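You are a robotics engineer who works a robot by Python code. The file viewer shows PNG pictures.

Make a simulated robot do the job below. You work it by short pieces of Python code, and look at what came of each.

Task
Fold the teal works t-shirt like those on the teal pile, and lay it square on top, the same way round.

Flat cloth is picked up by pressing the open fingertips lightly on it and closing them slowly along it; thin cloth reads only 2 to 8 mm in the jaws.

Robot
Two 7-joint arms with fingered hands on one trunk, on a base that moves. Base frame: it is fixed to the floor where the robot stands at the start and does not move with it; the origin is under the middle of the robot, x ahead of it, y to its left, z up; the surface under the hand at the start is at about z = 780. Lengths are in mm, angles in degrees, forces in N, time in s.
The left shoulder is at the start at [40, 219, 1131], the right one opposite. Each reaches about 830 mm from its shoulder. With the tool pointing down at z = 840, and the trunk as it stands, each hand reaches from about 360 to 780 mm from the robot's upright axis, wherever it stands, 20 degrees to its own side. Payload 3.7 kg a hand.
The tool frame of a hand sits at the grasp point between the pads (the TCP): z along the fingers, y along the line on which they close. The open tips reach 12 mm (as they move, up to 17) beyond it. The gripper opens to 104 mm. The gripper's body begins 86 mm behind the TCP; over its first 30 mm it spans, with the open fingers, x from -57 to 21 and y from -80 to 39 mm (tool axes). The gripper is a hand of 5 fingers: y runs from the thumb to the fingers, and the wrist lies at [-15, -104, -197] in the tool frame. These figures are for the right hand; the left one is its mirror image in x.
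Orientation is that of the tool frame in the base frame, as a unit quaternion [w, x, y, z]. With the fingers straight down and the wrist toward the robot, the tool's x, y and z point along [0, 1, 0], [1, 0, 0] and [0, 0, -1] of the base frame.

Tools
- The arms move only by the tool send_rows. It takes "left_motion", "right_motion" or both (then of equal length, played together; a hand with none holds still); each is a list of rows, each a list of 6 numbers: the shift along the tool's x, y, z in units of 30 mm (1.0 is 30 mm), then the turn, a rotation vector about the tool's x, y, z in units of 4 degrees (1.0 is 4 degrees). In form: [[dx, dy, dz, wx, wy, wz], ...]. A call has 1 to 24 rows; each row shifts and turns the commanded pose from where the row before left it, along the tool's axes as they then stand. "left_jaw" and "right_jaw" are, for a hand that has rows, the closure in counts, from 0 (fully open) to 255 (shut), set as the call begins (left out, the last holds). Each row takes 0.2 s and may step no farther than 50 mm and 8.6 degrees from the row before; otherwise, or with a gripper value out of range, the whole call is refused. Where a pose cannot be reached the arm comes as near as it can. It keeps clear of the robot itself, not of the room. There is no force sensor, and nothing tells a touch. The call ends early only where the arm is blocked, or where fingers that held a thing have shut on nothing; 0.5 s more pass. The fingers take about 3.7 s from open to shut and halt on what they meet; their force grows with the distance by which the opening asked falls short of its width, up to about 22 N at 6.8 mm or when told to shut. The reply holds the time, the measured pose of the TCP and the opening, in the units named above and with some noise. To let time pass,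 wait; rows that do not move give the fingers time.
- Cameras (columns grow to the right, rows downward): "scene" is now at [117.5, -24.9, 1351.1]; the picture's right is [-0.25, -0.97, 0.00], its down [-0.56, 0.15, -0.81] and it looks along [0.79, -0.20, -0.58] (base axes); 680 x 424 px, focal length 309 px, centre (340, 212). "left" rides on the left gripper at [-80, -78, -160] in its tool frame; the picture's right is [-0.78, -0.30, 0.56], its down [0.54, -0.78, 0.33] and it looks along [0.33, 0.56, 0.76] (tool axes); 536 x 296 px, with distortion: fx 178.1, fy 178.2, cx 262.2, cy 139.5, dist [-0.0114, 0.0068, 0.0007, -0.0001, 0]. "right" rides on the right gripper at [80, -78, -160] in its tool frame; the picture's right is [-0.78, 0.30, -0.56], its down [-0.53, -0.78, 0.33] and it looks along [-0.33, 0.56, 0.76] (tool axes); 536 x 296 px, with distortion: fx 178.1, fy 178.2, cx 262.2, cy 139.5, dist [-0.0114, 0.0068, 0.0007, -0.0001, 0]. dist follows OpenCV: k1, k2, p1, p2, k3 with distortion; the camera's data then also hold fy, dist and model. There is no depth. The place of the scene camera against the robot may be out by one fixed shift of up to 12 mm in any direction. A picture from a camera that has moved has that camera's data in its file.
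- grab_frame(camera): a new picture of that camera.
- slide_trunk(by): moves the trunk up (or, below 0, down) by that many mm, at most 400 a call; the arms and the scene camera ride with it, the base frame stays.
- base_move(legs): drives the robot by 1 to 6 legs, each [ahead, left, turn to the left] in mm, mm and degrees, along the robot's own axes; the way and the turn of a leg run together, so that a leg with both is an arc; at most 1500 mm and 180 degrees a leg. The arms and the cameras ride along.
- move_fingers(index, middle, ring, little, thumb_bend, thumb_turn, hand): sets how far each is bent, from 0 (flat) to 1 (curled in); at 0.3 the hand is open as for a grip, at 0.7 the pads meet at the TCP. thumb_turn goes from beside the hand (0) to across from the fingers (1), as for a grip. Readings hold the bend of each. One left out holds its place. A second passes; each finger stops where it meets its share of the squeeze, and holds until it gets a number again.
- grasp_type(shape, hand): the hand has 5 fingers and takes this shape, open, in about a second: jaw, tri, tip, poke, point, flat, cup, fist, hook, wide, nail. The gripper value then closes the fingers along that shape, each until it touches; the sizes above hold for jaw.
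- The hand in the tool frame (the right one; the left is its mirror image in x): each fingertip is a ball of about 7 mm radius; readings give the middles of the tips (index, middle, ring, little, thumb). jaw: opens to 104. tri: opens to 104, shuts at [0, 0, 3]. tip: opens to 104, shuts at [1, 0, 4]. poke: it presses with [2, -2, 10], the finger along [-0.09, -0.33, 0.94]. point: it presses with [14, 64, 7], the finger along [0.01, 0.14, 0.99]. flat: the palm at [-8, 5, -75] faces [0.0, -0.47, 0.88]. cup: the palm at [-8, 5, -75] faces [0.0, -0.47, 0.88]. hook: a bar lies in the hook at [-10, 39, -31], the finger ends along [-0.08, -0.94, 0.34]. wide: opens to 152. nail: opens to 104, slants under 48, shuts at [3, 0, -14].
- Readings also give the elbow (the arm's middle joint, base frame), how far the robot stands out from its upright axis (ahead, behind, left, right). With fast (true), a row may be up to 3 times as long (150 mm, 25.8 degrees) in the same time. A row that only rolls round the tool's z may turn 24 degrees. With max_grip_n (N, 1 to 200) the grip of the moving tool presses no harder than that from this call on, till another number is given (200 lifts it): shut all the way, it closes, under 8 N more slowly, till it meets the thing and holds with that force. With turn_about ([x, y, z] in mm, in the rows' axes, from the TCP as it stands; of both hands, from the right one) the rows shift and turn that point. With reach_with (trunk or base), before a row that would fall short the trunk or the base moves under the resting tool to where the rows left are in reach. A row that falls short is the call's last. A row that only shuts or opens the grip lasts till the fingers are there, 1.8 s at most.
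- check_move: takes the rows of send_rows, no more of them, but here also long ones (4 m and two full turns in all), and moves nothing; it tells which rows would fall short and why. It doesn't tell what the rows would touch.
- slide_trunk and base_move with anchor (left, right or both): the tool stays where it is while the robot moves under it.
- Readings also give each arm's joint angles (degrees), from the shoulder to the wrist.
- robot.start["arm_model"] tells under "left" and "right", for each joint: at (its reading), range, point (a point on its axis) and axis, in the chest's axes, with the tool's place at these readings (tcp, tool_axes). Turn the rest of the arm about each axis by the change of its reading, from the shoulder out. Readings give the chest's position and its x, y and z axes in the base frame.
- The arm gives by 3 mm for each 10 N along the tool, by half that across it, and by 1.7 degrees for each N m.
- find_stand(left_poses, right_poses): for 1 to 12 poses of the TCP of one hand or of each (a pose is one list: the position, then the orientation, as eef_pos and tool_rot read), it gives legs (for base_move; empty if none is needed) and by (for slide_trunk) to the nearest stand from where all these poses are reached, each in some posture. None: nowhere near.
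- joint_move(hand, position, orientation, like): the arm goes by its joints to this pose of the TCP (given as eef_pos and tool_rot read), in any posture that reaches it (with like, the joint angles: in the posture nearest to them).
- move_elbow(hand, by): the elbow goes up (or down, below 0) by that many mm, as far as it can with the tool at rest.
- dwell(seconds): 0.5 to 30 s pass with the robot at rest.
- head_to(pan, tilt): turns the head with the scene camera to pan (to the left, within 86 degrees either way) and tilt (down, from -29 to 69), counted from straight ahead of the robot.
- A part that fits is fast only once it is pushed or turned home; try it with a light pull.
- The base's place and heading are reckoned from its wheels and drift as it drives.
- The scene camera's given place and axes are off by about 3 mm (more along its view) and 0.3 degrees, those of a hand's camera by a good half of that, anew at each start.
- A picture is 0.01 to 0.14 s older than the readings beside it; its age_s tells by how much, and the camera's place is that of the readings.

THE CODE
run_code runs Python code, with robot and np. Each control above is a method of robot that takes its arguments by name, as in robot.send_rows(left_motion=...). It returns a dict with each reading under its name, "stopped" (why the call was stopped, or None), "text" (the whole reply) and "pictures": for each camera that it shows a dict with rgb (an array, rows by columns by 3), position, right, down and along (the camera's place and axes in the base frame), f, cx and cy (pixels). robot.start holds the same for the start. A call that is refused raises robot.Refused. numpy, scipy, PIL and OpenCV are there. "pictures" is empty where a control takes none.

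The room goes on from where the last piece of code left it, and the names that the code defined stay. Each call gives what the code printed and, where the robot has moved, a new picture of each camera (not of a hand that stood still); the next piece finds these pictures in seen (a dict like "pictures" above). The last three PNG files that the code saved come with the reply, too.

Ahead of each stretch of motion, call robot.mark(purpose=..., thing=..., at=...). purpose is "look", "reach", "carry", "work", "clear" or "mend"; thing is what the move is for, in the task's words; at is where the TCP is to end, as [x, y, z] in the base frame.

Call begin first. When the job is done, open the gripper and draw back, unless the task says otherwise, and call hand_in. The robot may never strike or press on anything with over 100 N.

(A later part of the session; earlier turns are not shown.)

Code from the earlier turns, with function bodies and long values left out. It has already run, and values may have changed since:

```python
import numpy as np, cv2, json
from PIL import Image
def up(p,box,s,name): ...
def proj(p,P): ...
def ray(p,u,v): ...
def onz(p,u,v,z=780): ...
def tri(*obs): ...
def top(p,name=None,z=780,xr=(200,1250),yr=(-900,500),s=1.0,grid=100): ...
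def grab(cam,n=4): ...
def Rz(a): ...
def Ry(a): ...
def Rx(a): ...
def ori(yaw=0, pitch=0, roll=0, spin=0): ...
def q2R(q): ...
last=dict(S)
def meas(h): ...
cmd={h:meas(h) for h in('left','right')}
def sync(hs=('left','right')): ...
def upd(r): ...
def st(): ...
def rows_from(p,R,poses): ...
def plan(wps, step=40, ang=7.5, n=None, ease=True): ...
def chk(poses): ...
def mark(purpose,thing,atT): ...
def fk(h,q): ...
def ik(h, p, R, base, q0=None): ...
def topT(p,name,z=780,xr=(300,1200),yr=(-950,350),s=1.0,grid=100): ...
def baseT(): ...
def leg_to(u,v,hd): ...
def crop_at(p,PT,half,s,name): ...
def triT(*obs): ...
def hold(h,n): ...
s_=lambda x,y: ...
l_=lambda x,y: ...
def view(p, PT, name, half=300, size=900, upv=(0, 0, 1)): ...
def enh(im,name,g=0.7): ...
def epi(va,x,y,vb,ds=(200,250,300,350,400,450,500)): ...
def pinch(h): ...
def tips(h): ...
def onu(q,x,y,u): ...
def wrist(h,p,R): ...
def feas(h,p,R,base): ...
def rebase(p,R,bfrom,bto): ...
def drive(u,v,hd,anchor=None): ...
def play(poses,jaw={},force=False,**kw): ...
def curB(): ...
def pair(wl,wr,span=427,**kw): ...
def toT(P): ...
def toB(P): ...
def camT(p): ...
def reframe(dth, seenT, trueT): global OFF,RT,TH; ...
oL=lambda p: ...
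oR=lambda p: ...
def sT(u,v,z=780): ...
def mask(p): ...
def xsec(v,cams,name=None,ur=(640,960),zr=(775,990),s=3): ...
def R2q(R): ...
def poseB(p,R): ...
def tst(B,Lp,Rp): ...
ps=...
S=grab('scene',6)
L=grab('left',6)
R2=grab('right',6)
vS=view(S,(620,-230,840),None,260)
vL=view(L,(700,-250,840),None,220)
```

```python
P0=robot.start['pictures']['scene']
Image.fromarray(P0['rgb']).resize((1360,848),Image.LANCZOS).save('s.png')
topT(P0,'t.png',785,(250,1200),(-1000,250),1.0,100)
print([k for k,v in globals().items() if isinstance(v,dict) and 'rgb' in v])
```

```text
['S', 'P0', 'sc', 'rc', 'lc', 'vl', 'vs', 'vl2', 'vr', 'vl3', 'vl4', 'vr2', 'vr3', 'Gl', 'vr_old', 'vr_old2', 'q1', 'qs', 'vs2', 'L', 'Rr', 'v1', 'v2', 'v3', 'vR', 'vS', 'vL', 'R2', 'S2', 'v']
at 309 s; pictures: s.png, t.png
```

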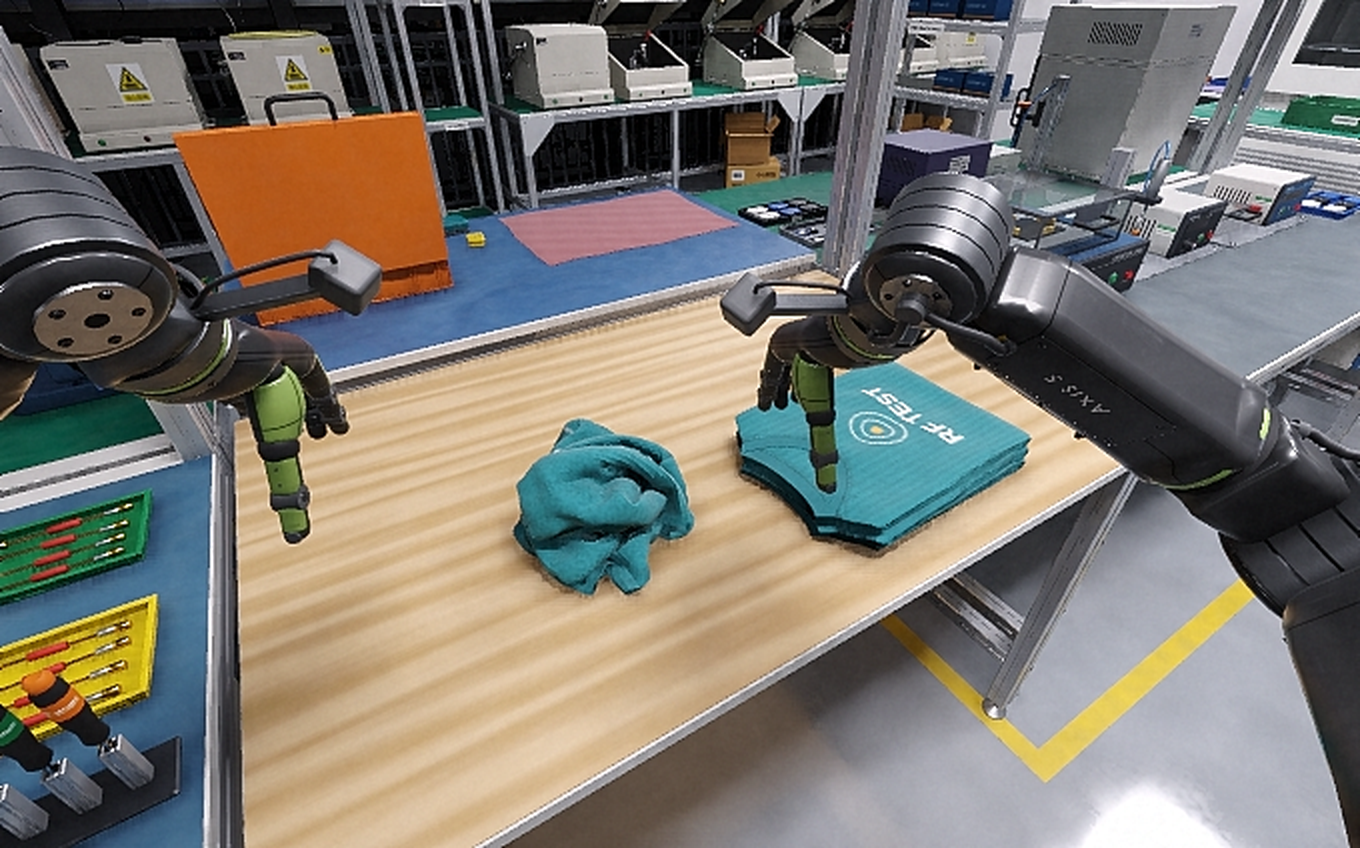

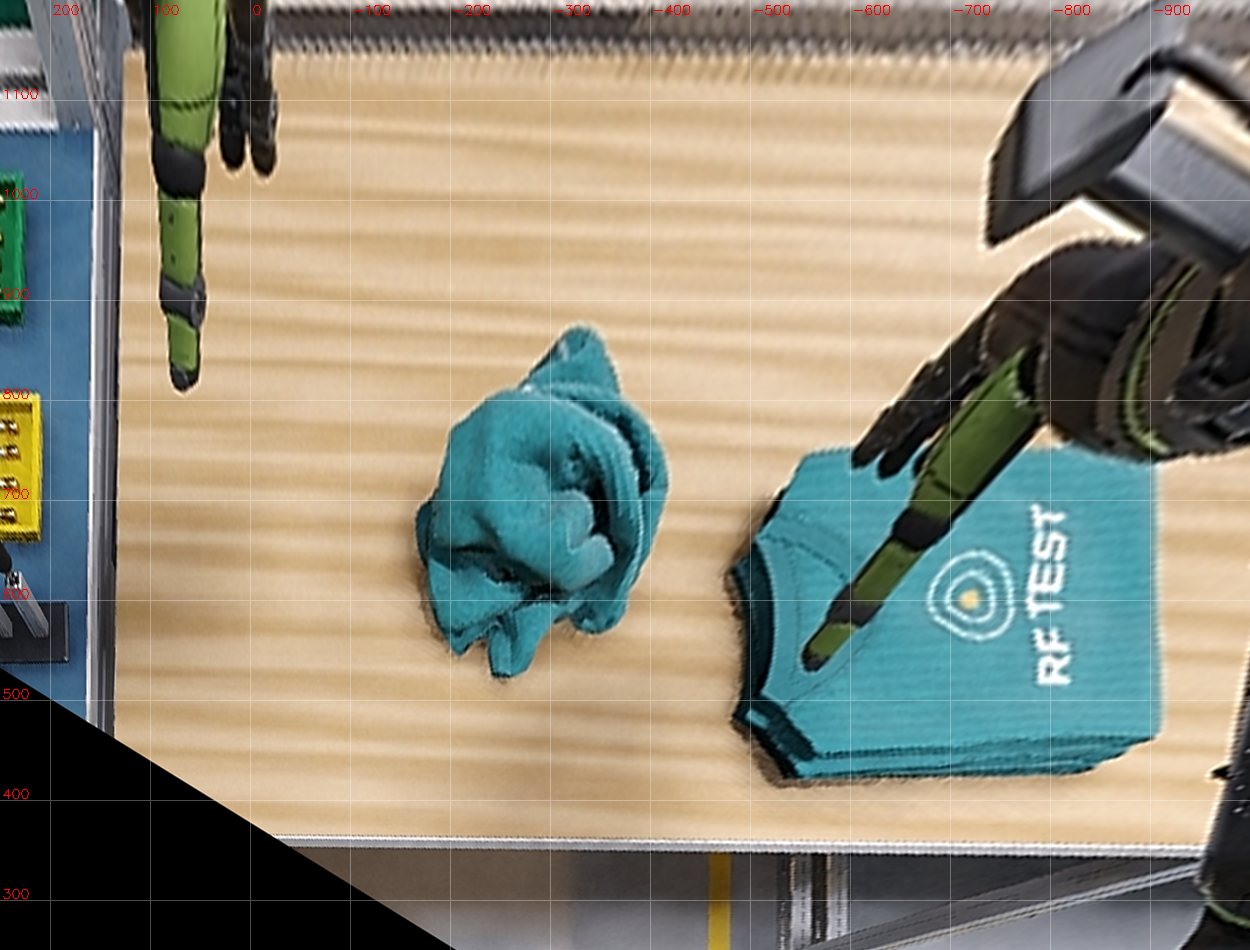

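```python
mark('mend','teal works t-shirt',(472,-620,1062))
ps=plan({'left':[((752,-140,995),ori(-17,12,-10)),((756,-200,1062),ori(-20,22,0))],'right':[((484,-140,993),ori(15,5,-8)),((486,-200,1062),ori(6,10,0))]},step=32)
r=play(ps)
r=drive(122,-632,-2.7); st(); print(pinch('left'),pinch('right'))
S=grab('scene',6); L=grab('left',6); R2=grab('right',6)
topT(S,'t.png',785,(250,1000),(-1100,150),1.0,100)
vR=view(R2,(610,-520,900),None,280); enh(vR['rgb'],'b.png')
```

```text
left T [ 745.4 -626.1 1061.4] cmd-meas [0. 0. 0.] ang 0.0 gap 0.0 elbow [ 470.4 -303.1 1108.9] q [ 85.  27. -68.  94.  44. -69.  48.]
right T [ 475.5 -622.6 1061.8] cmd-meas [0. 0. 0.] ang 0.0 gap 0.0 elbow [ 420.6 -932.7 1265. ] q [ 116.   16.  -85.  130. -108.   96.  -75.]
base T [ 118.9 -627.2] hd -3.2 chest z 1125.2 t 313.3 stopped None
(array([15.5, 18.9, 27.9]), 14.2) (array([16.9, 16.8, 27.7]), 14.5)
at 314 s; pictures: scene, right, left, t.png, b.png
```

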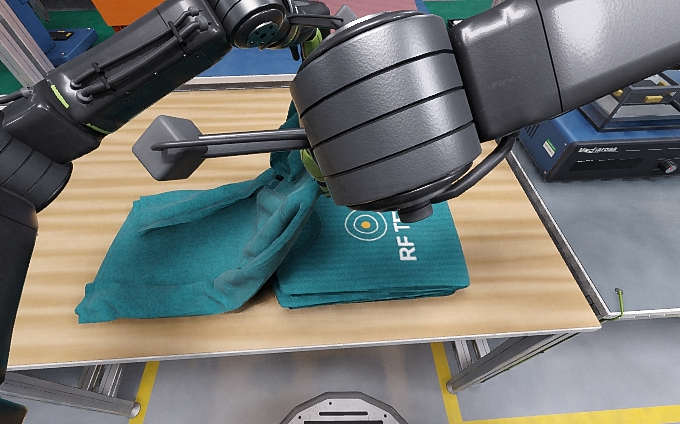

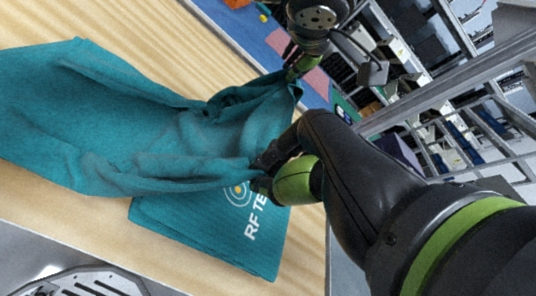

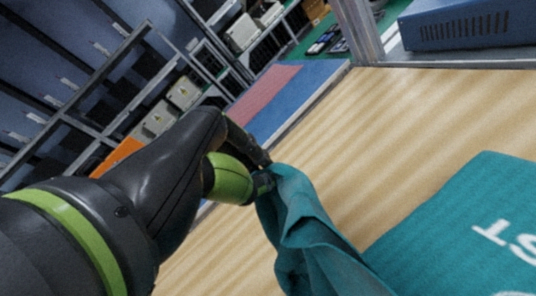

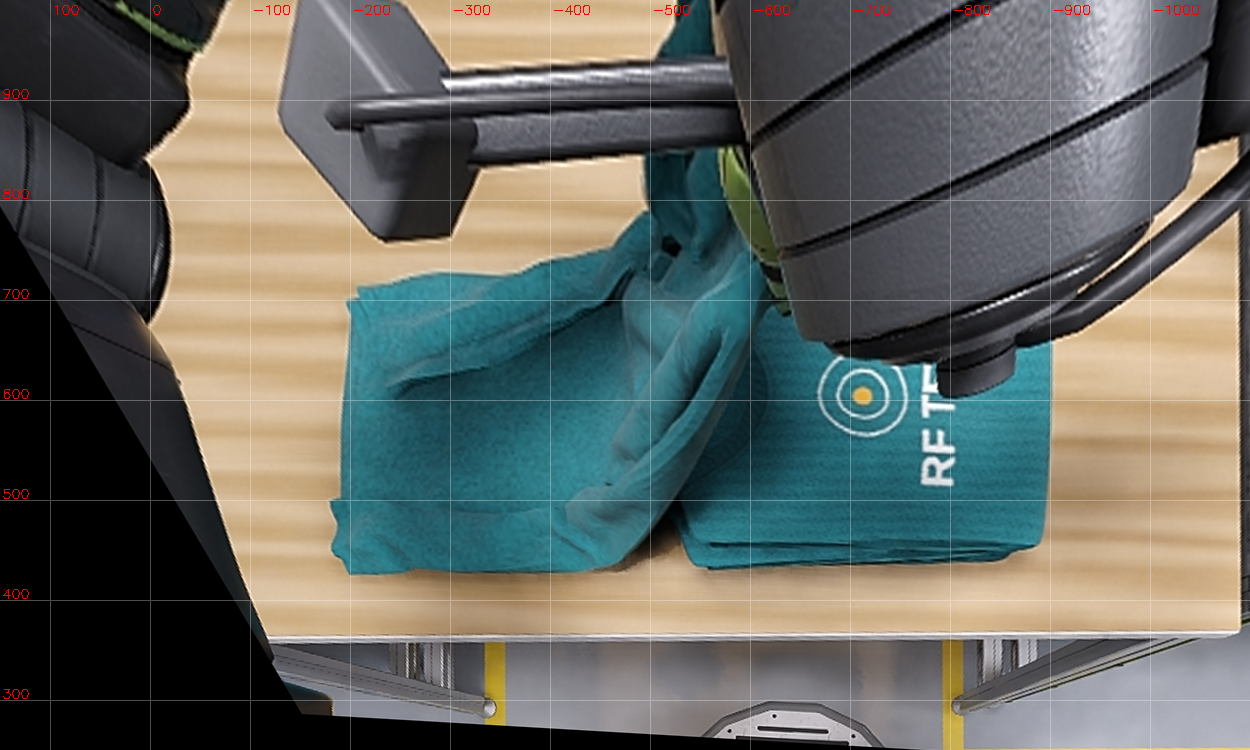

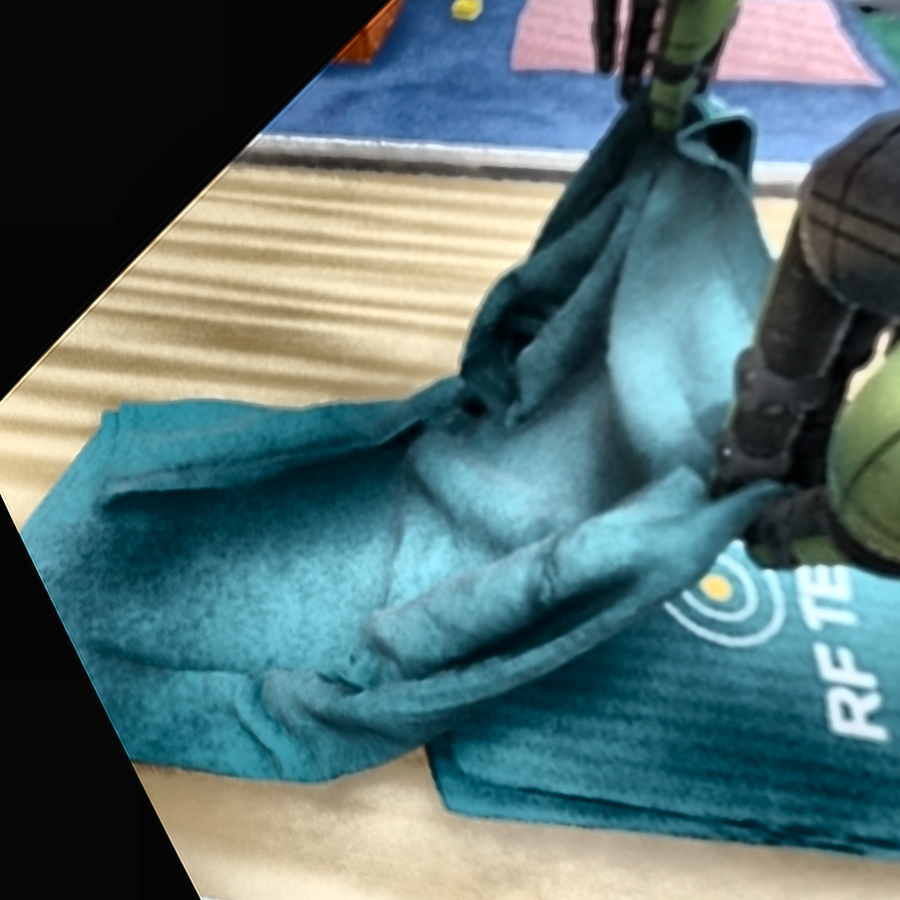

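```python
mark('mend','teal works t-shirt',(476,-792,848))
ps=plan({'left':[((746,-695,1000),ori(-25,18,0)),((747,-760,920),ori(-28,15,0)),((747,-795,850),ori(-30,12,0))],'right':[((476,-690,1000),ori(5,7,0)),((476,-756,920),ori(5,4,0)),((476,-792,848),ori(5,2,0))]},step=25)
print(chk(ps)[:400])
r=play(ps); st(); print(pinch('left'),pinch('right'))
S=grab('scene',6); L=grab('left',6); R2=grab('right',6)
topT(S,'t.png',810,(250,1000),(-1100,150),1.0,100)
vR=view(R2,(610,-680,830),None,240); enh(vR['rgb'],'b.png')
vL=view(L,(650,-780,830),None,200); enh(vL['rgb'],'c.png')
```

```text
right hand would fall short: row 8 (row 8: joint 4 at its end (1 is at the shoulder); short by 12.0 mm and 0.0 degrees; another posture of the arm reaches the last pose; with reach_with the robot looks for a place from which the rows are in reach)
left fingertips at the last pose, as now bent (base frame): [[956.0, -551.0, 847.0], [960.0, -534.0, 845.0], [959.0, -518.0, 849.0], [961.0, -502.0, 862
Traceback (most recent call last):
  File "code124", line 4, in <module>
    r=play(ps); st(); print(pinch('left'),pinch('right'))
  File "code45", line 5, in play
    if not t.startswith('every row is in reach') and not force: raise RuntimeError('not in reach: '+t[:600])
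                                                                ^^^^^^^^^^^^^^^^^^^^^^^^^^^^^^^^^^^^^^^^^^^^
RuntimeError: not in reach: right hand would fall short: row 8 (row 8: joint 4 at its end (1 is at the shoulder); short by 12.0 mm and 0.0 degrees; another posture of the arm reaches the last pose; with reach_with the robot looks for a place from which the rows are in reach)
left fingertips at the last pose, as now bent (base frame): [[956.0, -551.0, 847.0], [960.0, -534.0, 845.0], [959.0, -518.0, 849.0], [961.0, -502.0, 862.0], [944.0, -541.0, 845.0]]
right fingertips at the last pose, as now bent (base frame): [[695.0, -614.0, 843.0], [702.0, -630.0, 842.0], [704.0, -647.0, 848.0], [724.0, -655.0, 861.0], [685.0, -628.
at 314 s; pictures: scene
```

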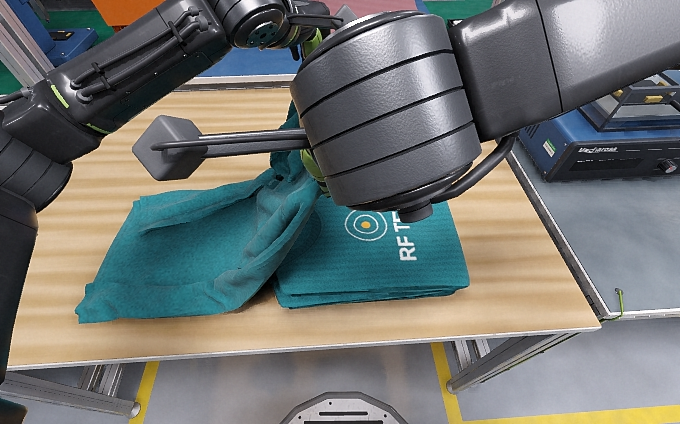

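```python
ps=plan({'left':[((746,-695,1000),ori(-25,18,0)),((747,-760,920),ori(-28,15,0)),((747,-795,850),ori(-30,12,0))],'right':[((477,-690,1000),ori(5,-3,0)),((477,-756,920),ori(5,-8,0)),((477,-792,848),ori(5,-6,0))]},step=25)
print(chk(ps)[:300])
r=play(ps); st(); print(pinch('left'),pinch('right'))
S=grab('scene',6); L=grab('left',6); R2=grab('right',6)
topT(S,'t.png',810,(250,1000),(-1100,150),1.0,100)
vR=view(R2,(610,-680,830),None,240); enh(vR['rgb'],'b.png')
vL=view(L,(650,-780,830),None,200); enh(vL['rgb'],'c.png')
```

```text
every row is in reach
left fingertips at the last pose, as now bent (base frame): [[956.0, -551.0, 847.0], [960.0, -534.0, 845.0], [959.0, -518.0, 849.0], [961.0, -502.0, 862.0], [944.0, -541.0, 845.0]]
right fingertips at the last pose, as now bent (base frame): [[695.0, -614.0, 842.0], [702.0, -63
left T [ 747.3 -796.6  850. ] cmd-meas [-0.3  1.6  0. ] ang 0.4 gap 0.0 elbow [ 474.5 -462.6 1037. ] q [ 73.  -2. -82.  57.  38. -49.  45.]
right T [ 477.9 -794.2  851.5] cmd-meas [-0.9  2.2 -3.5] ang 0.6 gap 0.0 elbow [  344.8 -1099.6  1119.1] q [  90.   52. -106.  138. -135.   75.  -94.]
base T [ 118.9 -627.6] hd -3.2 chest z 1124.9 t 317.8 stopped None
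(array([15.5, 19.1, 28.4]), 14.4) (array([16.1, 15.7, 28.3]), 12.0)
at 318 s; pictures: scene, right, left, t.png, b.png, c.png
```

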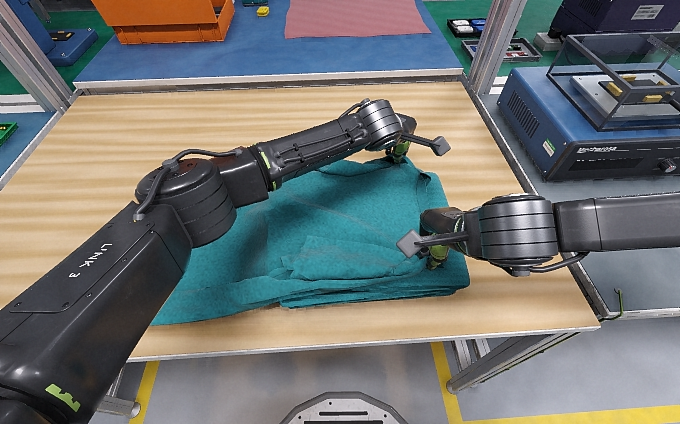

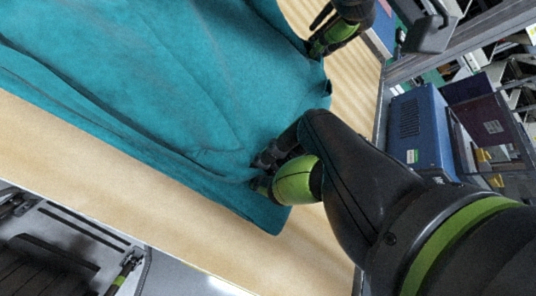

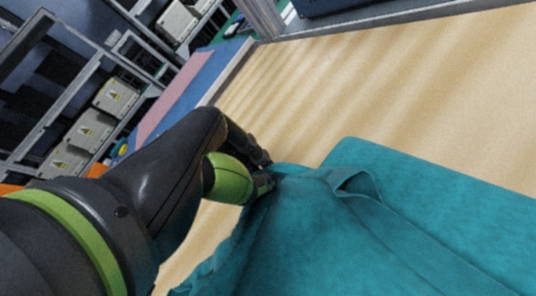

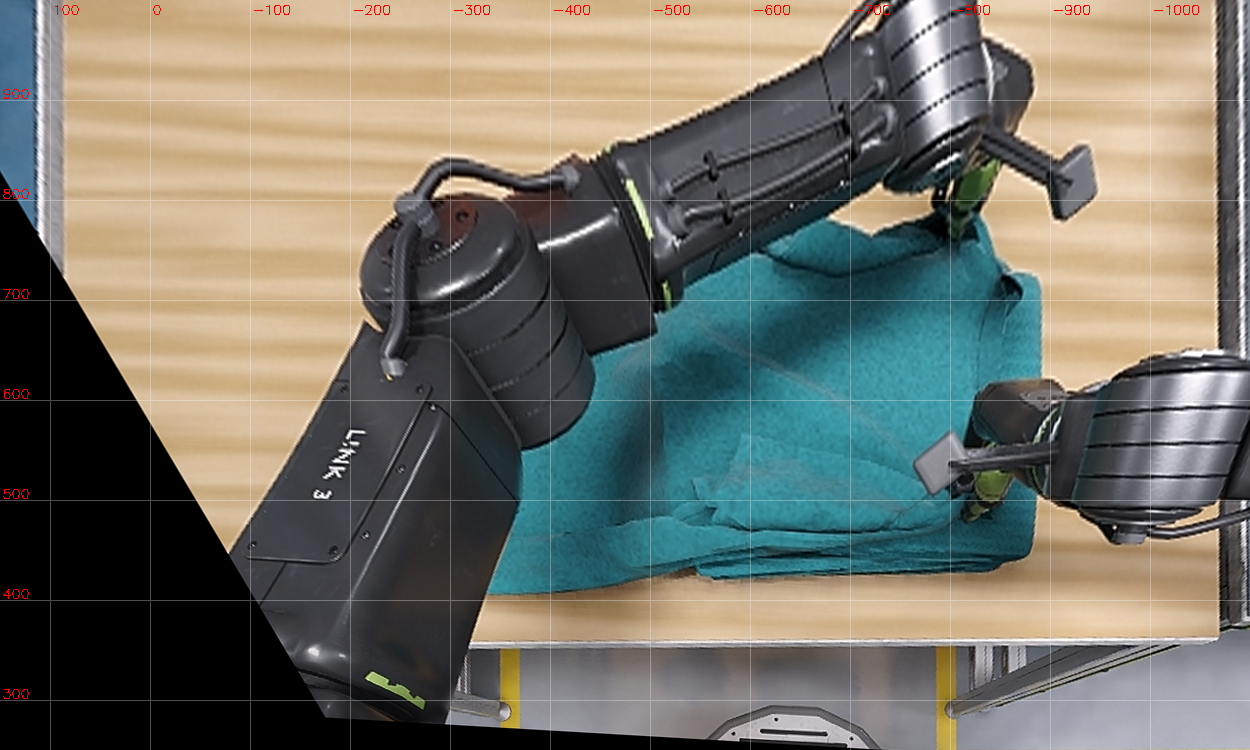

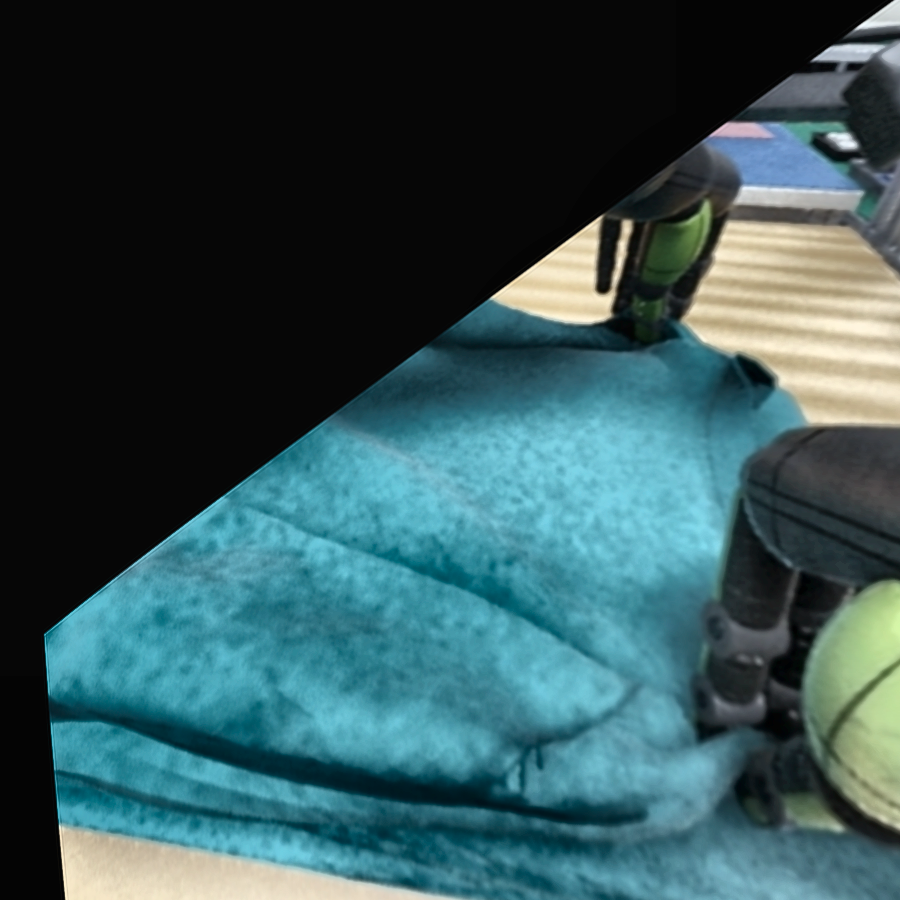

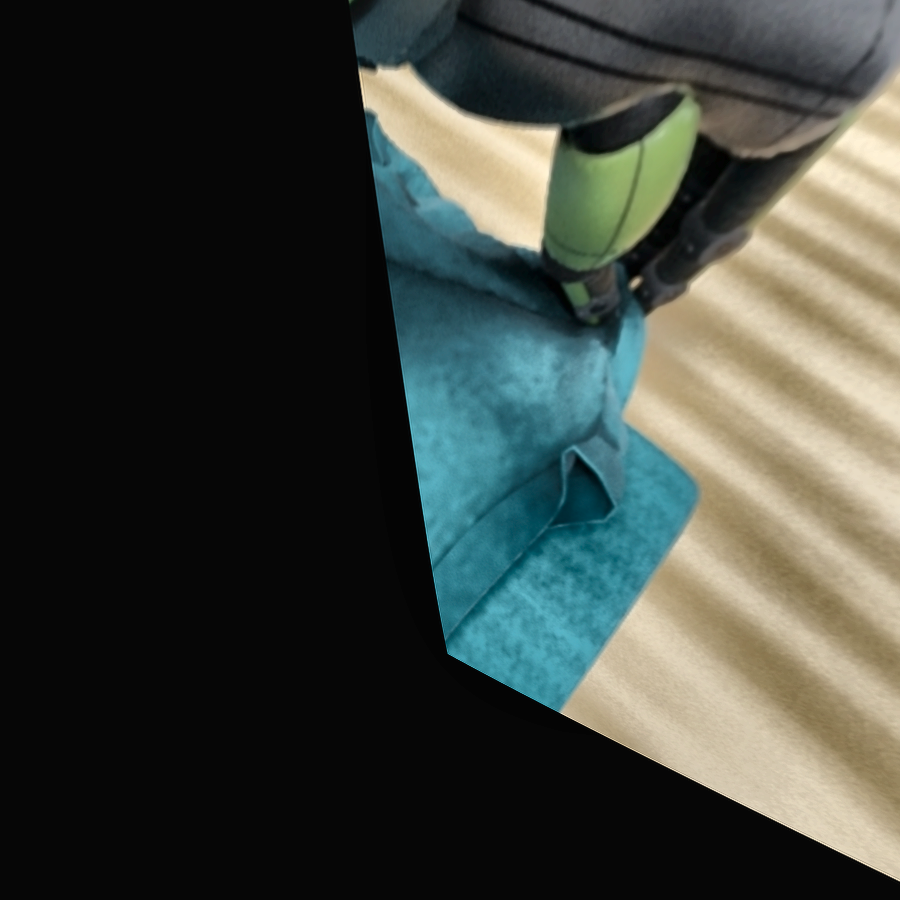

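```python
mark('mend','teal works t-shirt',(694,-794,852))
p0,R0_=cmd['right']
ps=plan({'left':[((728,-797,868),None),((694,-794,853),ori(-30,6,0))],'right':[((477,-792,851),None),((477,-792,853),None)]},step=14)
r=play(ps); st()
r=play({'left':hold('left',5)},jaw={'left':150}); print(pinch('left'))
ps=plan({'left':[((696,-785,895),None),((700,-540,975),ori(-20,10,0))]},step=38)
r=play(ps); st()
S=grab('scene',8); L=grab('left',8); R2=grab('right',8)
topT(S,'t.png',820,(350,900),(-1000,-100),1.3,100)
vR=view(R2,(700,-660,830),None,200); enh(vR['rgb'],'b.png')
vL=view(L,(720,-660,830),None,200); enh(vL['rgb'],'c.png')
```

```text
left T [ 697.1 -795.8  857.4] cmd-meas [-3.1  1.8 -4.4] ang 0.5 gap 0.0 elbow [ 477.3 -449.9 1044.1] q [ 74.   0. -83.  68.  41. -59.  49.]
right T [ 476.4 -795.2  852.9] cmd-meas [0.6 3.2 0.1] ang 0.2 gap 0.0 elbow [  343.3 -1100.1  1120. ] q [  90.   52. -106.  138. -134.   75.  -94.]
base T [ 118.9 -627.6] hd -3.2 chest z 1126.2 t 319.9 stopped None
(array([60.2, 60.9, 66.1]), 60.0)
left T [ 699.7 -541.3  975.6] cmd-meas [ 0.3  1.3 -0.6] ang 0.4 gap 43.5 elbow [ 431.  -231.2 1092.1] q [ 81.  42. -73. 104.  53. -68.  47.]
right T [ 476.7 -794.5  853.1] cmd-meas [ 0.3  2.5 -0.1] ang 0.1 gap 0.0 elbow [  343.3 -1100.1  1120. ] q [  90.   52. -106.  138. -134.   75.  -94.]
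base T [ 118.9 -627.6] hd -3.2 chest z 1126.3 t 325.7 stopped None
at 326 s; pictures: scene, left, t.png, b.png, c.png
```

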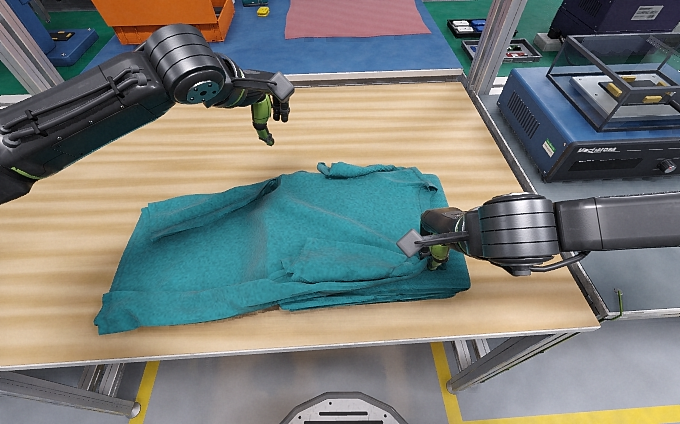

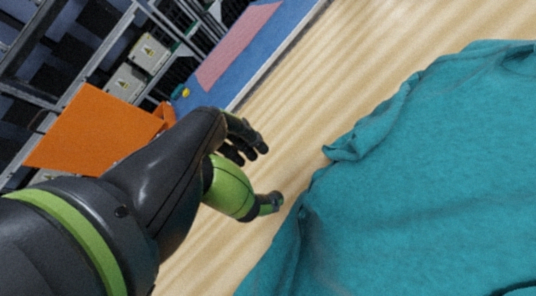

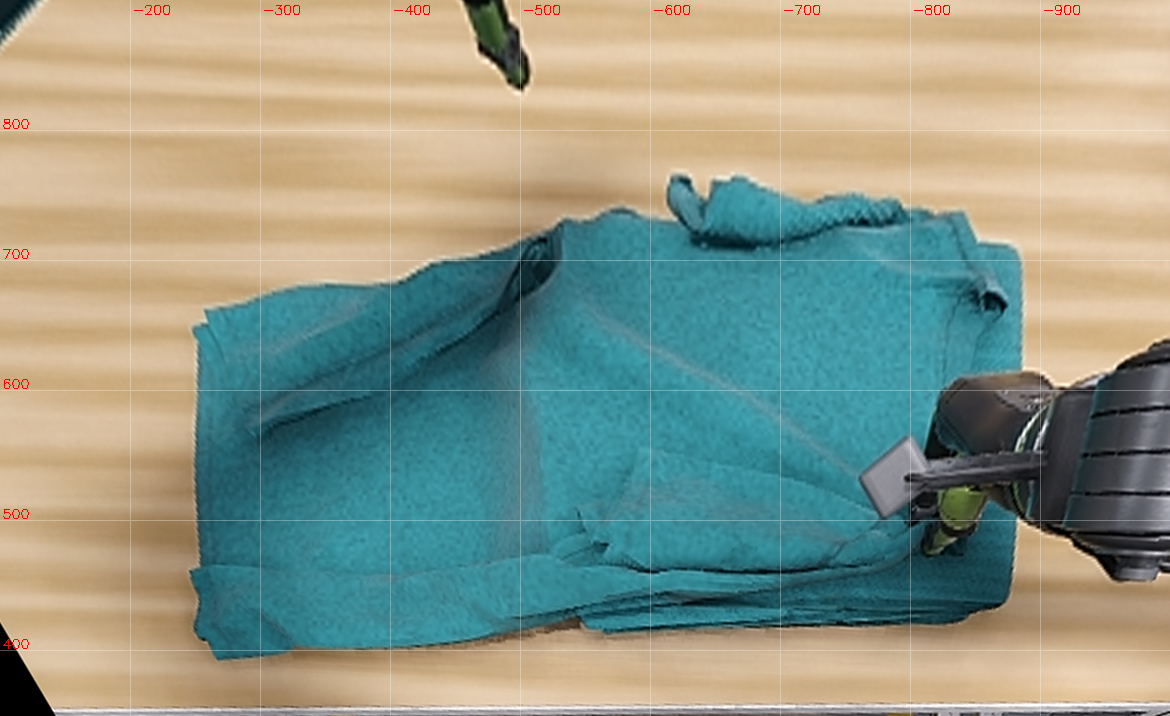

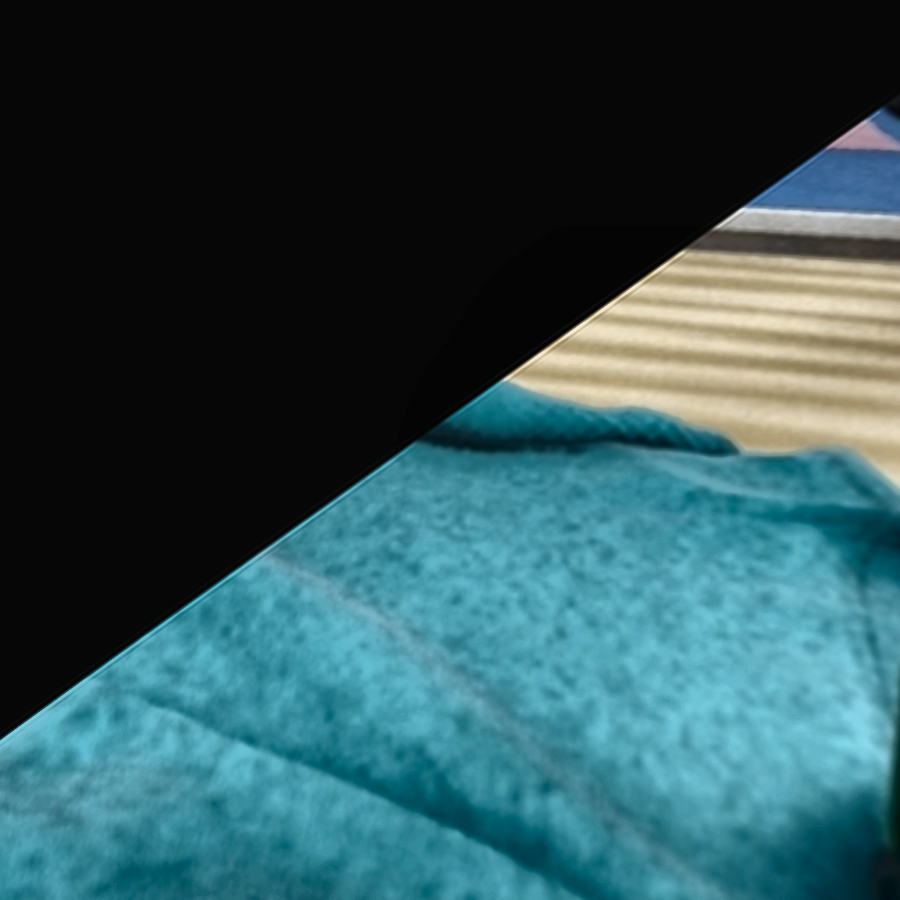

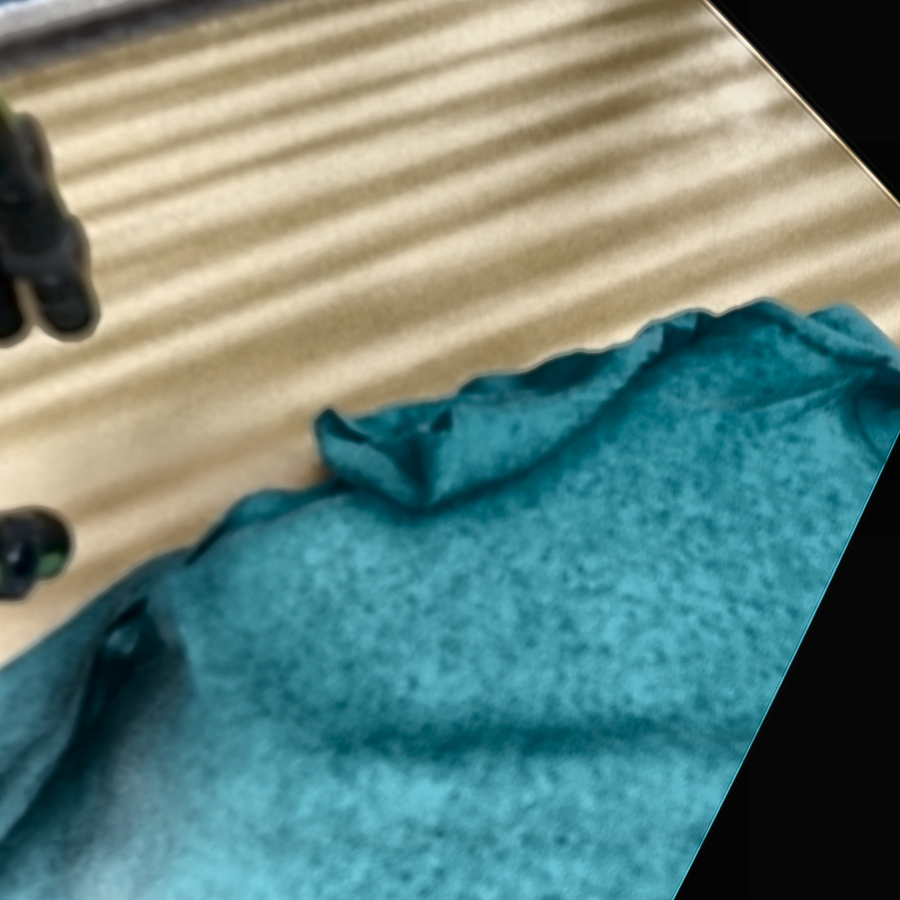

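```python
vL=view(L,(725,-660,830),None,100); enh(vL['rgb'],'a.png')
vS=view(S,(725,-660,830),None,100); enh(vS['rgb'],'b.png')
vS2=view(S,(520,-640,830),None,140); enh(vS2['rgb'],'c.png')
print(onz(camT(S),545,181,780),onz(camT(S),497,120,780),onz(camT(S),600,326,780))
```

```text
[  712.3 -1158.3   780. ] [  956.9 -1132.7   780. ] [  371.6 -1093.    780. ]
at 326 s; pictures: a.png, b.png, c.png
```

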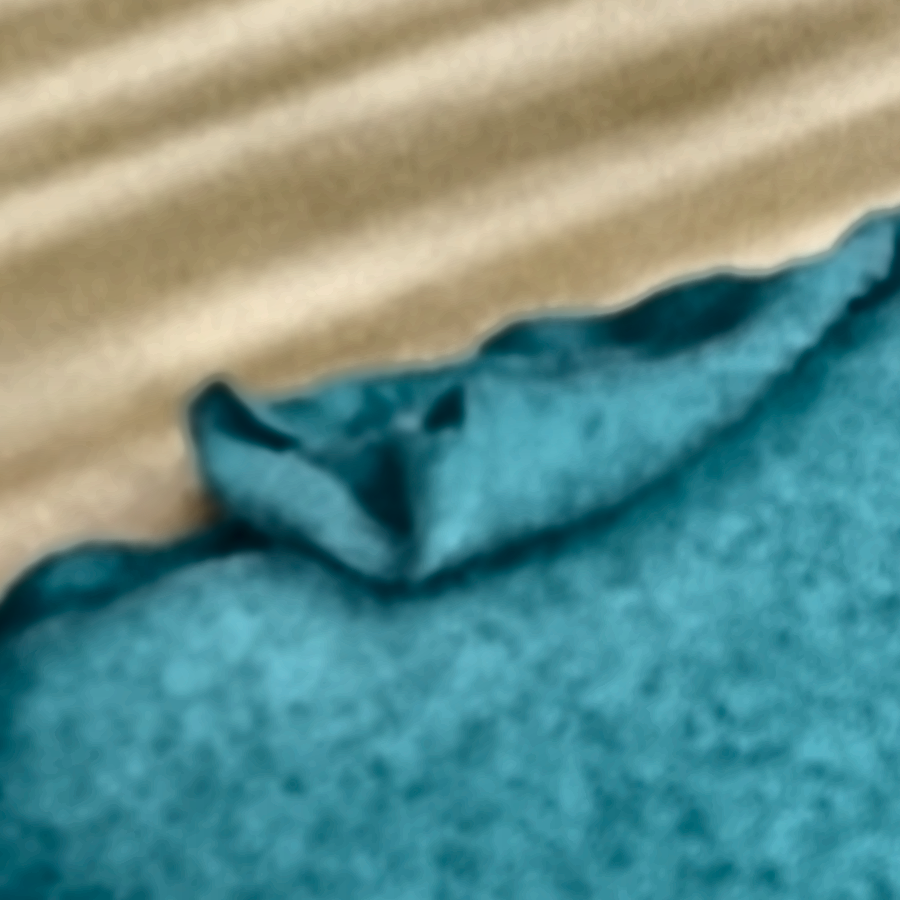

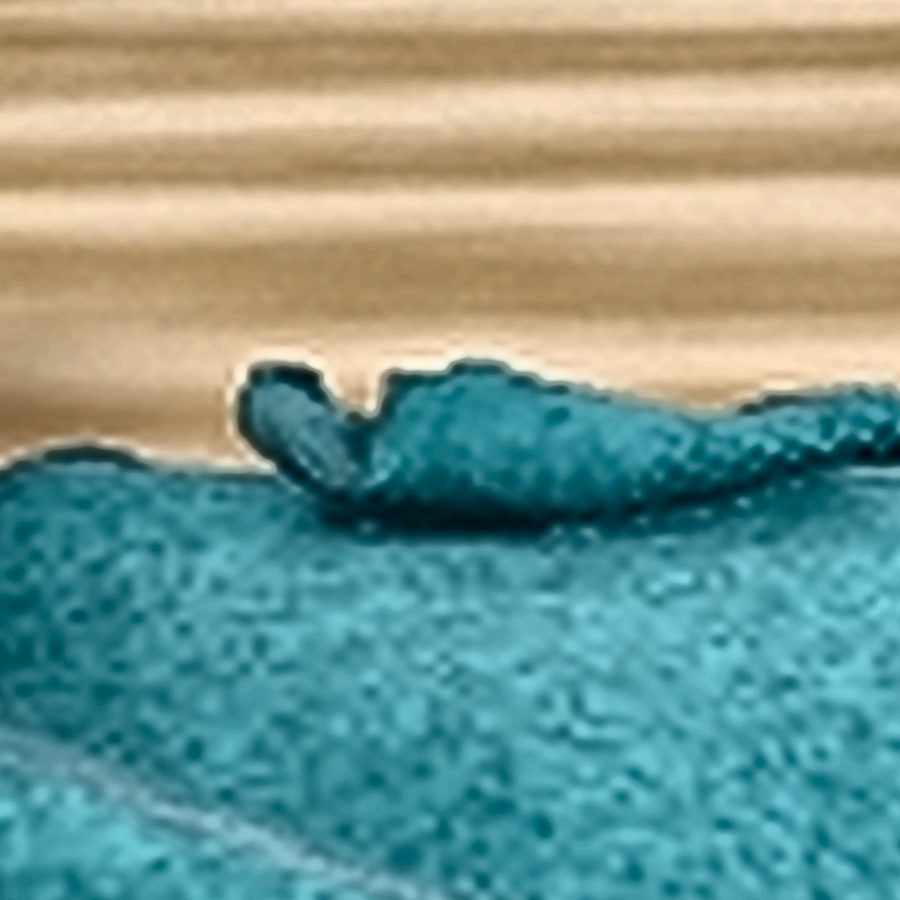

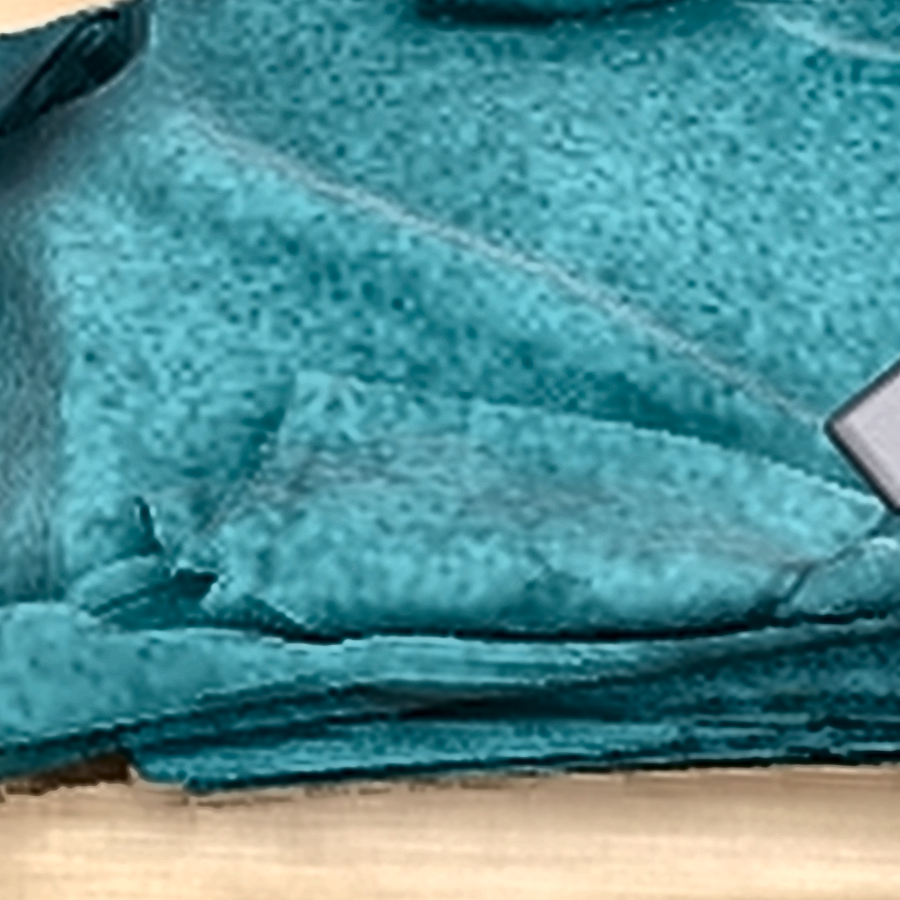

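```python
for k,(a,b) in {'vertex':((412,575),(355,492)),'tip':((215,385),(265,370)),'p2':((465,388),(465,365)),'p3':((410,425),(390,378)),'bump':((90,545),(85,447))}.items(): print(k,tri((vL,*a),(vS,*b)))
print(vL['position'],vS['position'])
```

```text
vertex (array([ 695.2, -636.9,  846.7]), [1.8, 1.8])
tip (array([ 776.7, -620.9,  810. ]), [2.9, 2.9])
p2 (array([ 723. , -662.7,  857.1]), [0.5, 0.5])
p3 (array([ 718.8, -647.2,  858.7]), [0.5, 0.5])
bump (array([ 750.7, -578.7,  810.6]), [2.2, 2.2])
[ 574.8 -580.3 1120.4] [ 224.7 -635.7 1321.1]
at 326 s; pictures: none, as the robot has not moved
```

```python
mark('reach','teal works t-shirt',(712,-650,851))
ps=plan({'left':[((712,-635,905),None),((712,-650,851),ori(-12,3,0))]},step=30)
r=play(ps); st(); print(tips('left'))
L=grab('left',6); vL=view(L,(712,-650,845),None,90); enh(vL['rgb'],'a.png')
```

```text
left T [ 712.3 -651.6  856.2] cmd-meas [-0.3  1.6 -5.2] ang 0.3 gap 44.2 elbow [ 472.4 -351.  1040.1] q [ 73.  18. -80.  84.  40. -71.  60.]
right T [ 476.2 -794.6  853.5] cmd-meas [ 0.8  2.6 -0.5] ang 0.2 gap 0.0 elbow [  343.7 -1099.4  1120. ] q [  90.   52. -106.  138. -134.   75.  -94.]
base T [ 118.8 -627.6] hd -3.2 chest z 1126.0 t 327.5 stopped None
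[[ 740.1 -662.7  853.6]
 [ 743.3 -646.8  855.4]
 [ 746.6 -630.1  857.7]
 [ 750.9 -616.3  869.8]
 [ 684.5 -644.8  851. ]]
at 328 s; pictures: scene, left, a.png
```

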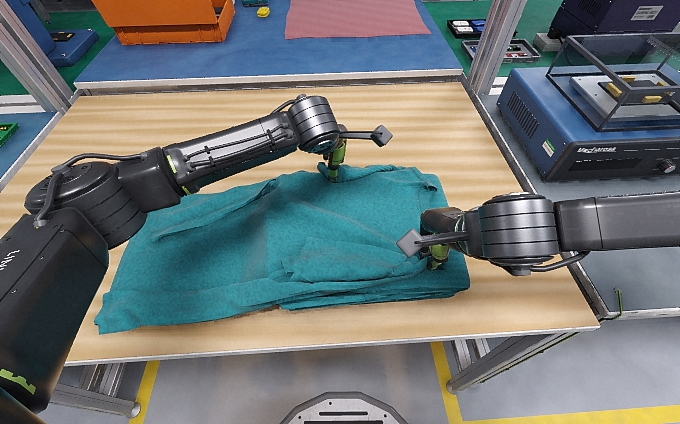

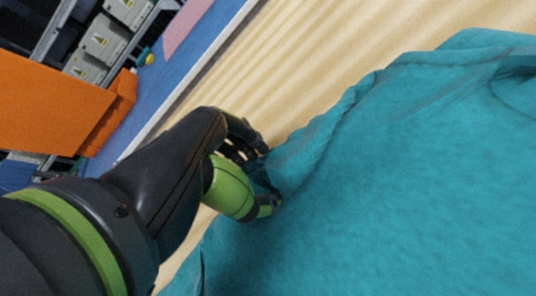

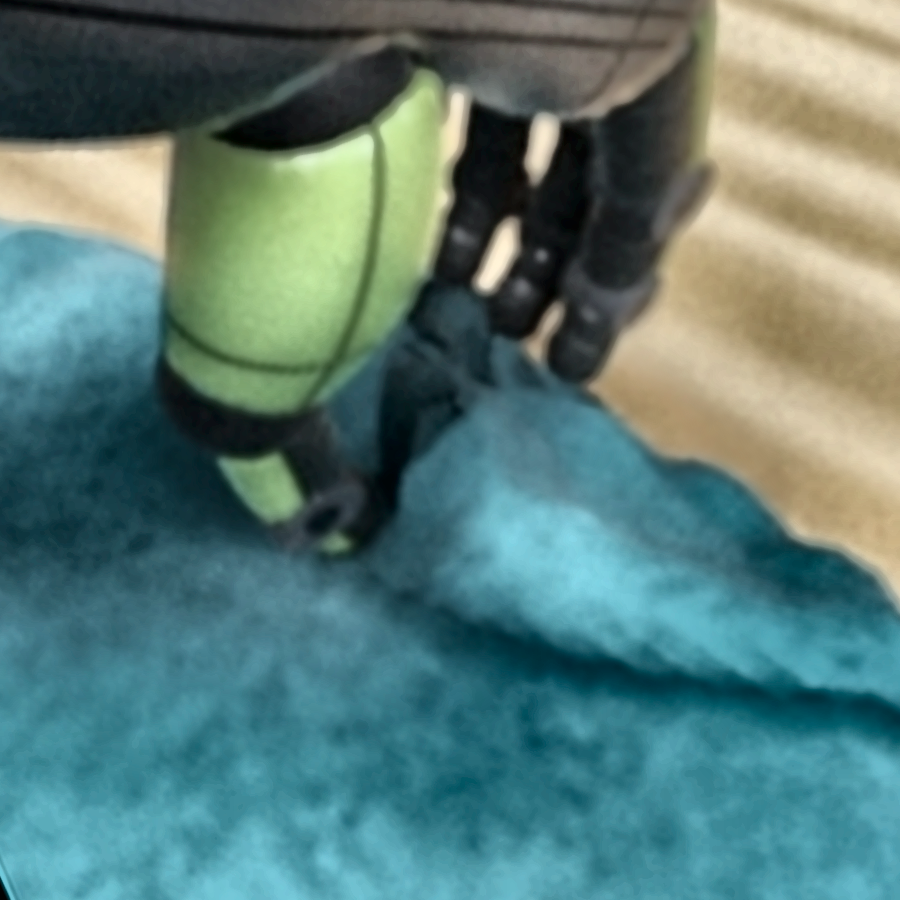

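```python
p0,R0_=cmd['left']
ps=plan({'left':[((711,-656,859),ori(-12,-2,0))]},n=2,ease=False)
r=play(ps)
r=play({'left':hold('left',10)},jaw={'left':255}); st(); print(pinch('left'))
L=grab('left',6); vL=view(L,(712,-650,845),None,90); enh(vL['rgb'],'a.png')
```

```text
left T [ 712.  -657.6  859.5] cmd-meas [-1.   1.6 -0.5] ang 0.2 gap 0.0 elbow [ 476.5 -364.6 1047. ] q [ 74.  16. -79.  79.  45. -73.  57.]
right T [ 476.9 -794.8  853.2] cmd-meas [ 0.1  2.8 -0.2] ang 0.2 gap 0.0 elbow [  343.2 -1100.4  1119.9] q [  90.   52. -106.  138. -134.   75.  -94.]
base T [ 118.8 -627.6] hd -3.2 chest z 1125.7 t 332.9 stopped None
(array([14.6, 14.6, 27.3]), 11.3)
at 333 s; pictures: scene, left, a.png
```

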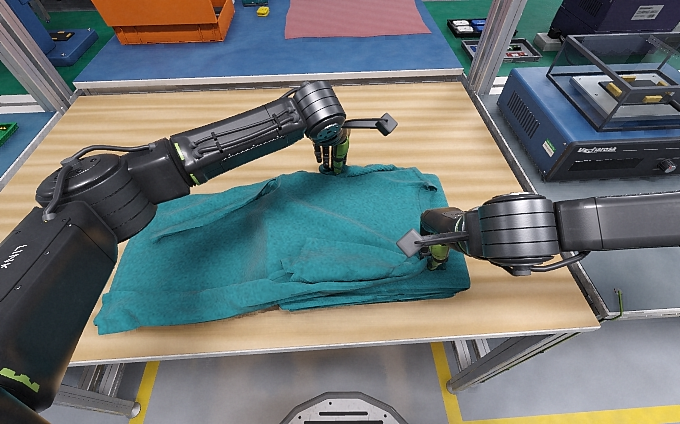

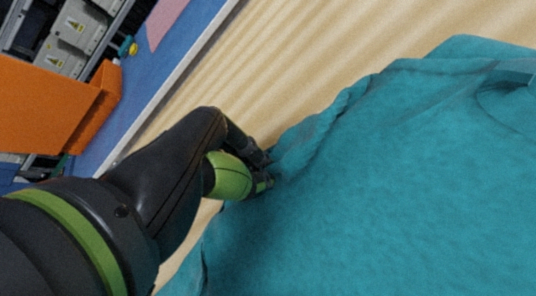

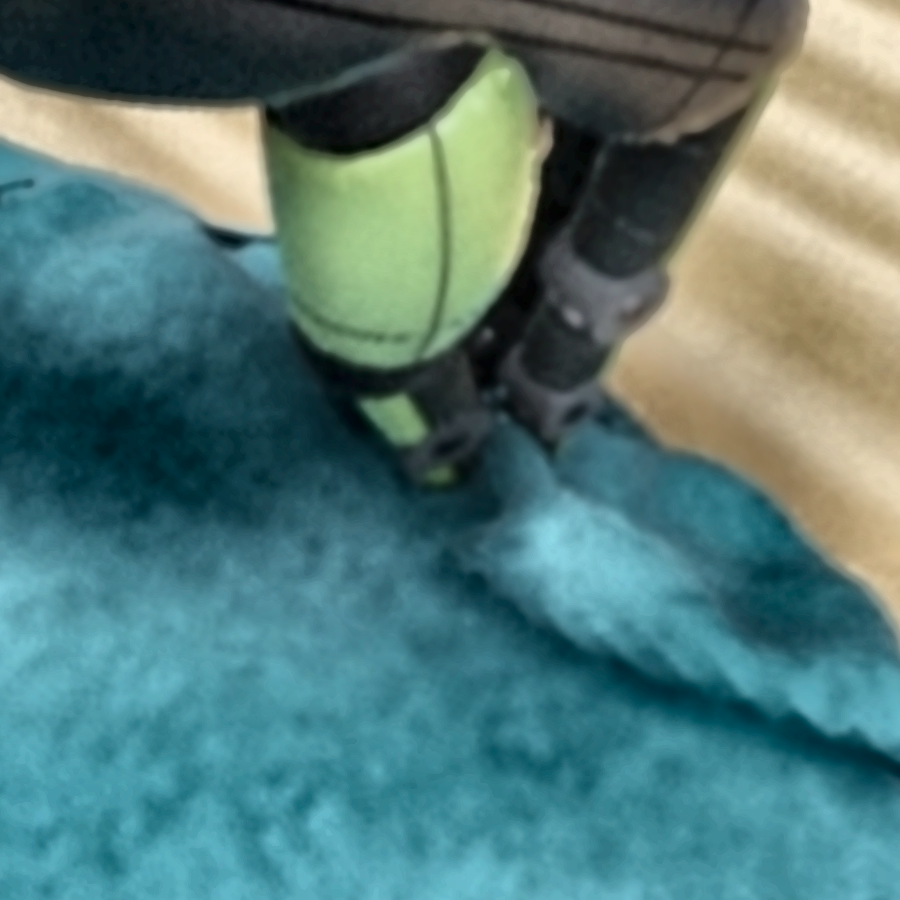

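```python
mark('work','teal works t-shirt',(530,-660,875))
ps=plan({'left':[((712,-660,920),None),((680,-662,985),ori(-25,0,0)),((615,-662,975),ori(-42,0,0))]},step=25)
r=play(ps); st(); print(pinch('left'))
S=grab('scene',6); L=grab('left',6); R2=grab('right',6)
topT(S,'t.png',835,(350,900),(-1000,-100),1.3,100)
vR=view(R2,(660,-660,870),None,200); enh(vR['rgb'],'b.png')
```

```text
left T [ 614.9 -663.5  975.3] cmd-meas [ 0.1  1.5 -0.3] ang 0.3 gap 0.0 elbow [ 471.3 -310.6 1091. ] q [ 82.  26. -71. 103.  64. -77.  36.]
right T [ 476.9 -794.7  853.4] cmd-meas [ 0.1  2.7 -0.4] ang 0.2 gap 0.0 elbow [  343.2 -1100.4  1119.9] q [  90.   52. -106.  138. -134.   75.  -94.]
base T [ 118.9 -627.6] hd -3.2 chest z 1125.5 t 335.3 stopped None
(array([14.6, 14.6, 27.3]), 11.3)
at 336 s; pictures: scene, left, t.png, b.png
```

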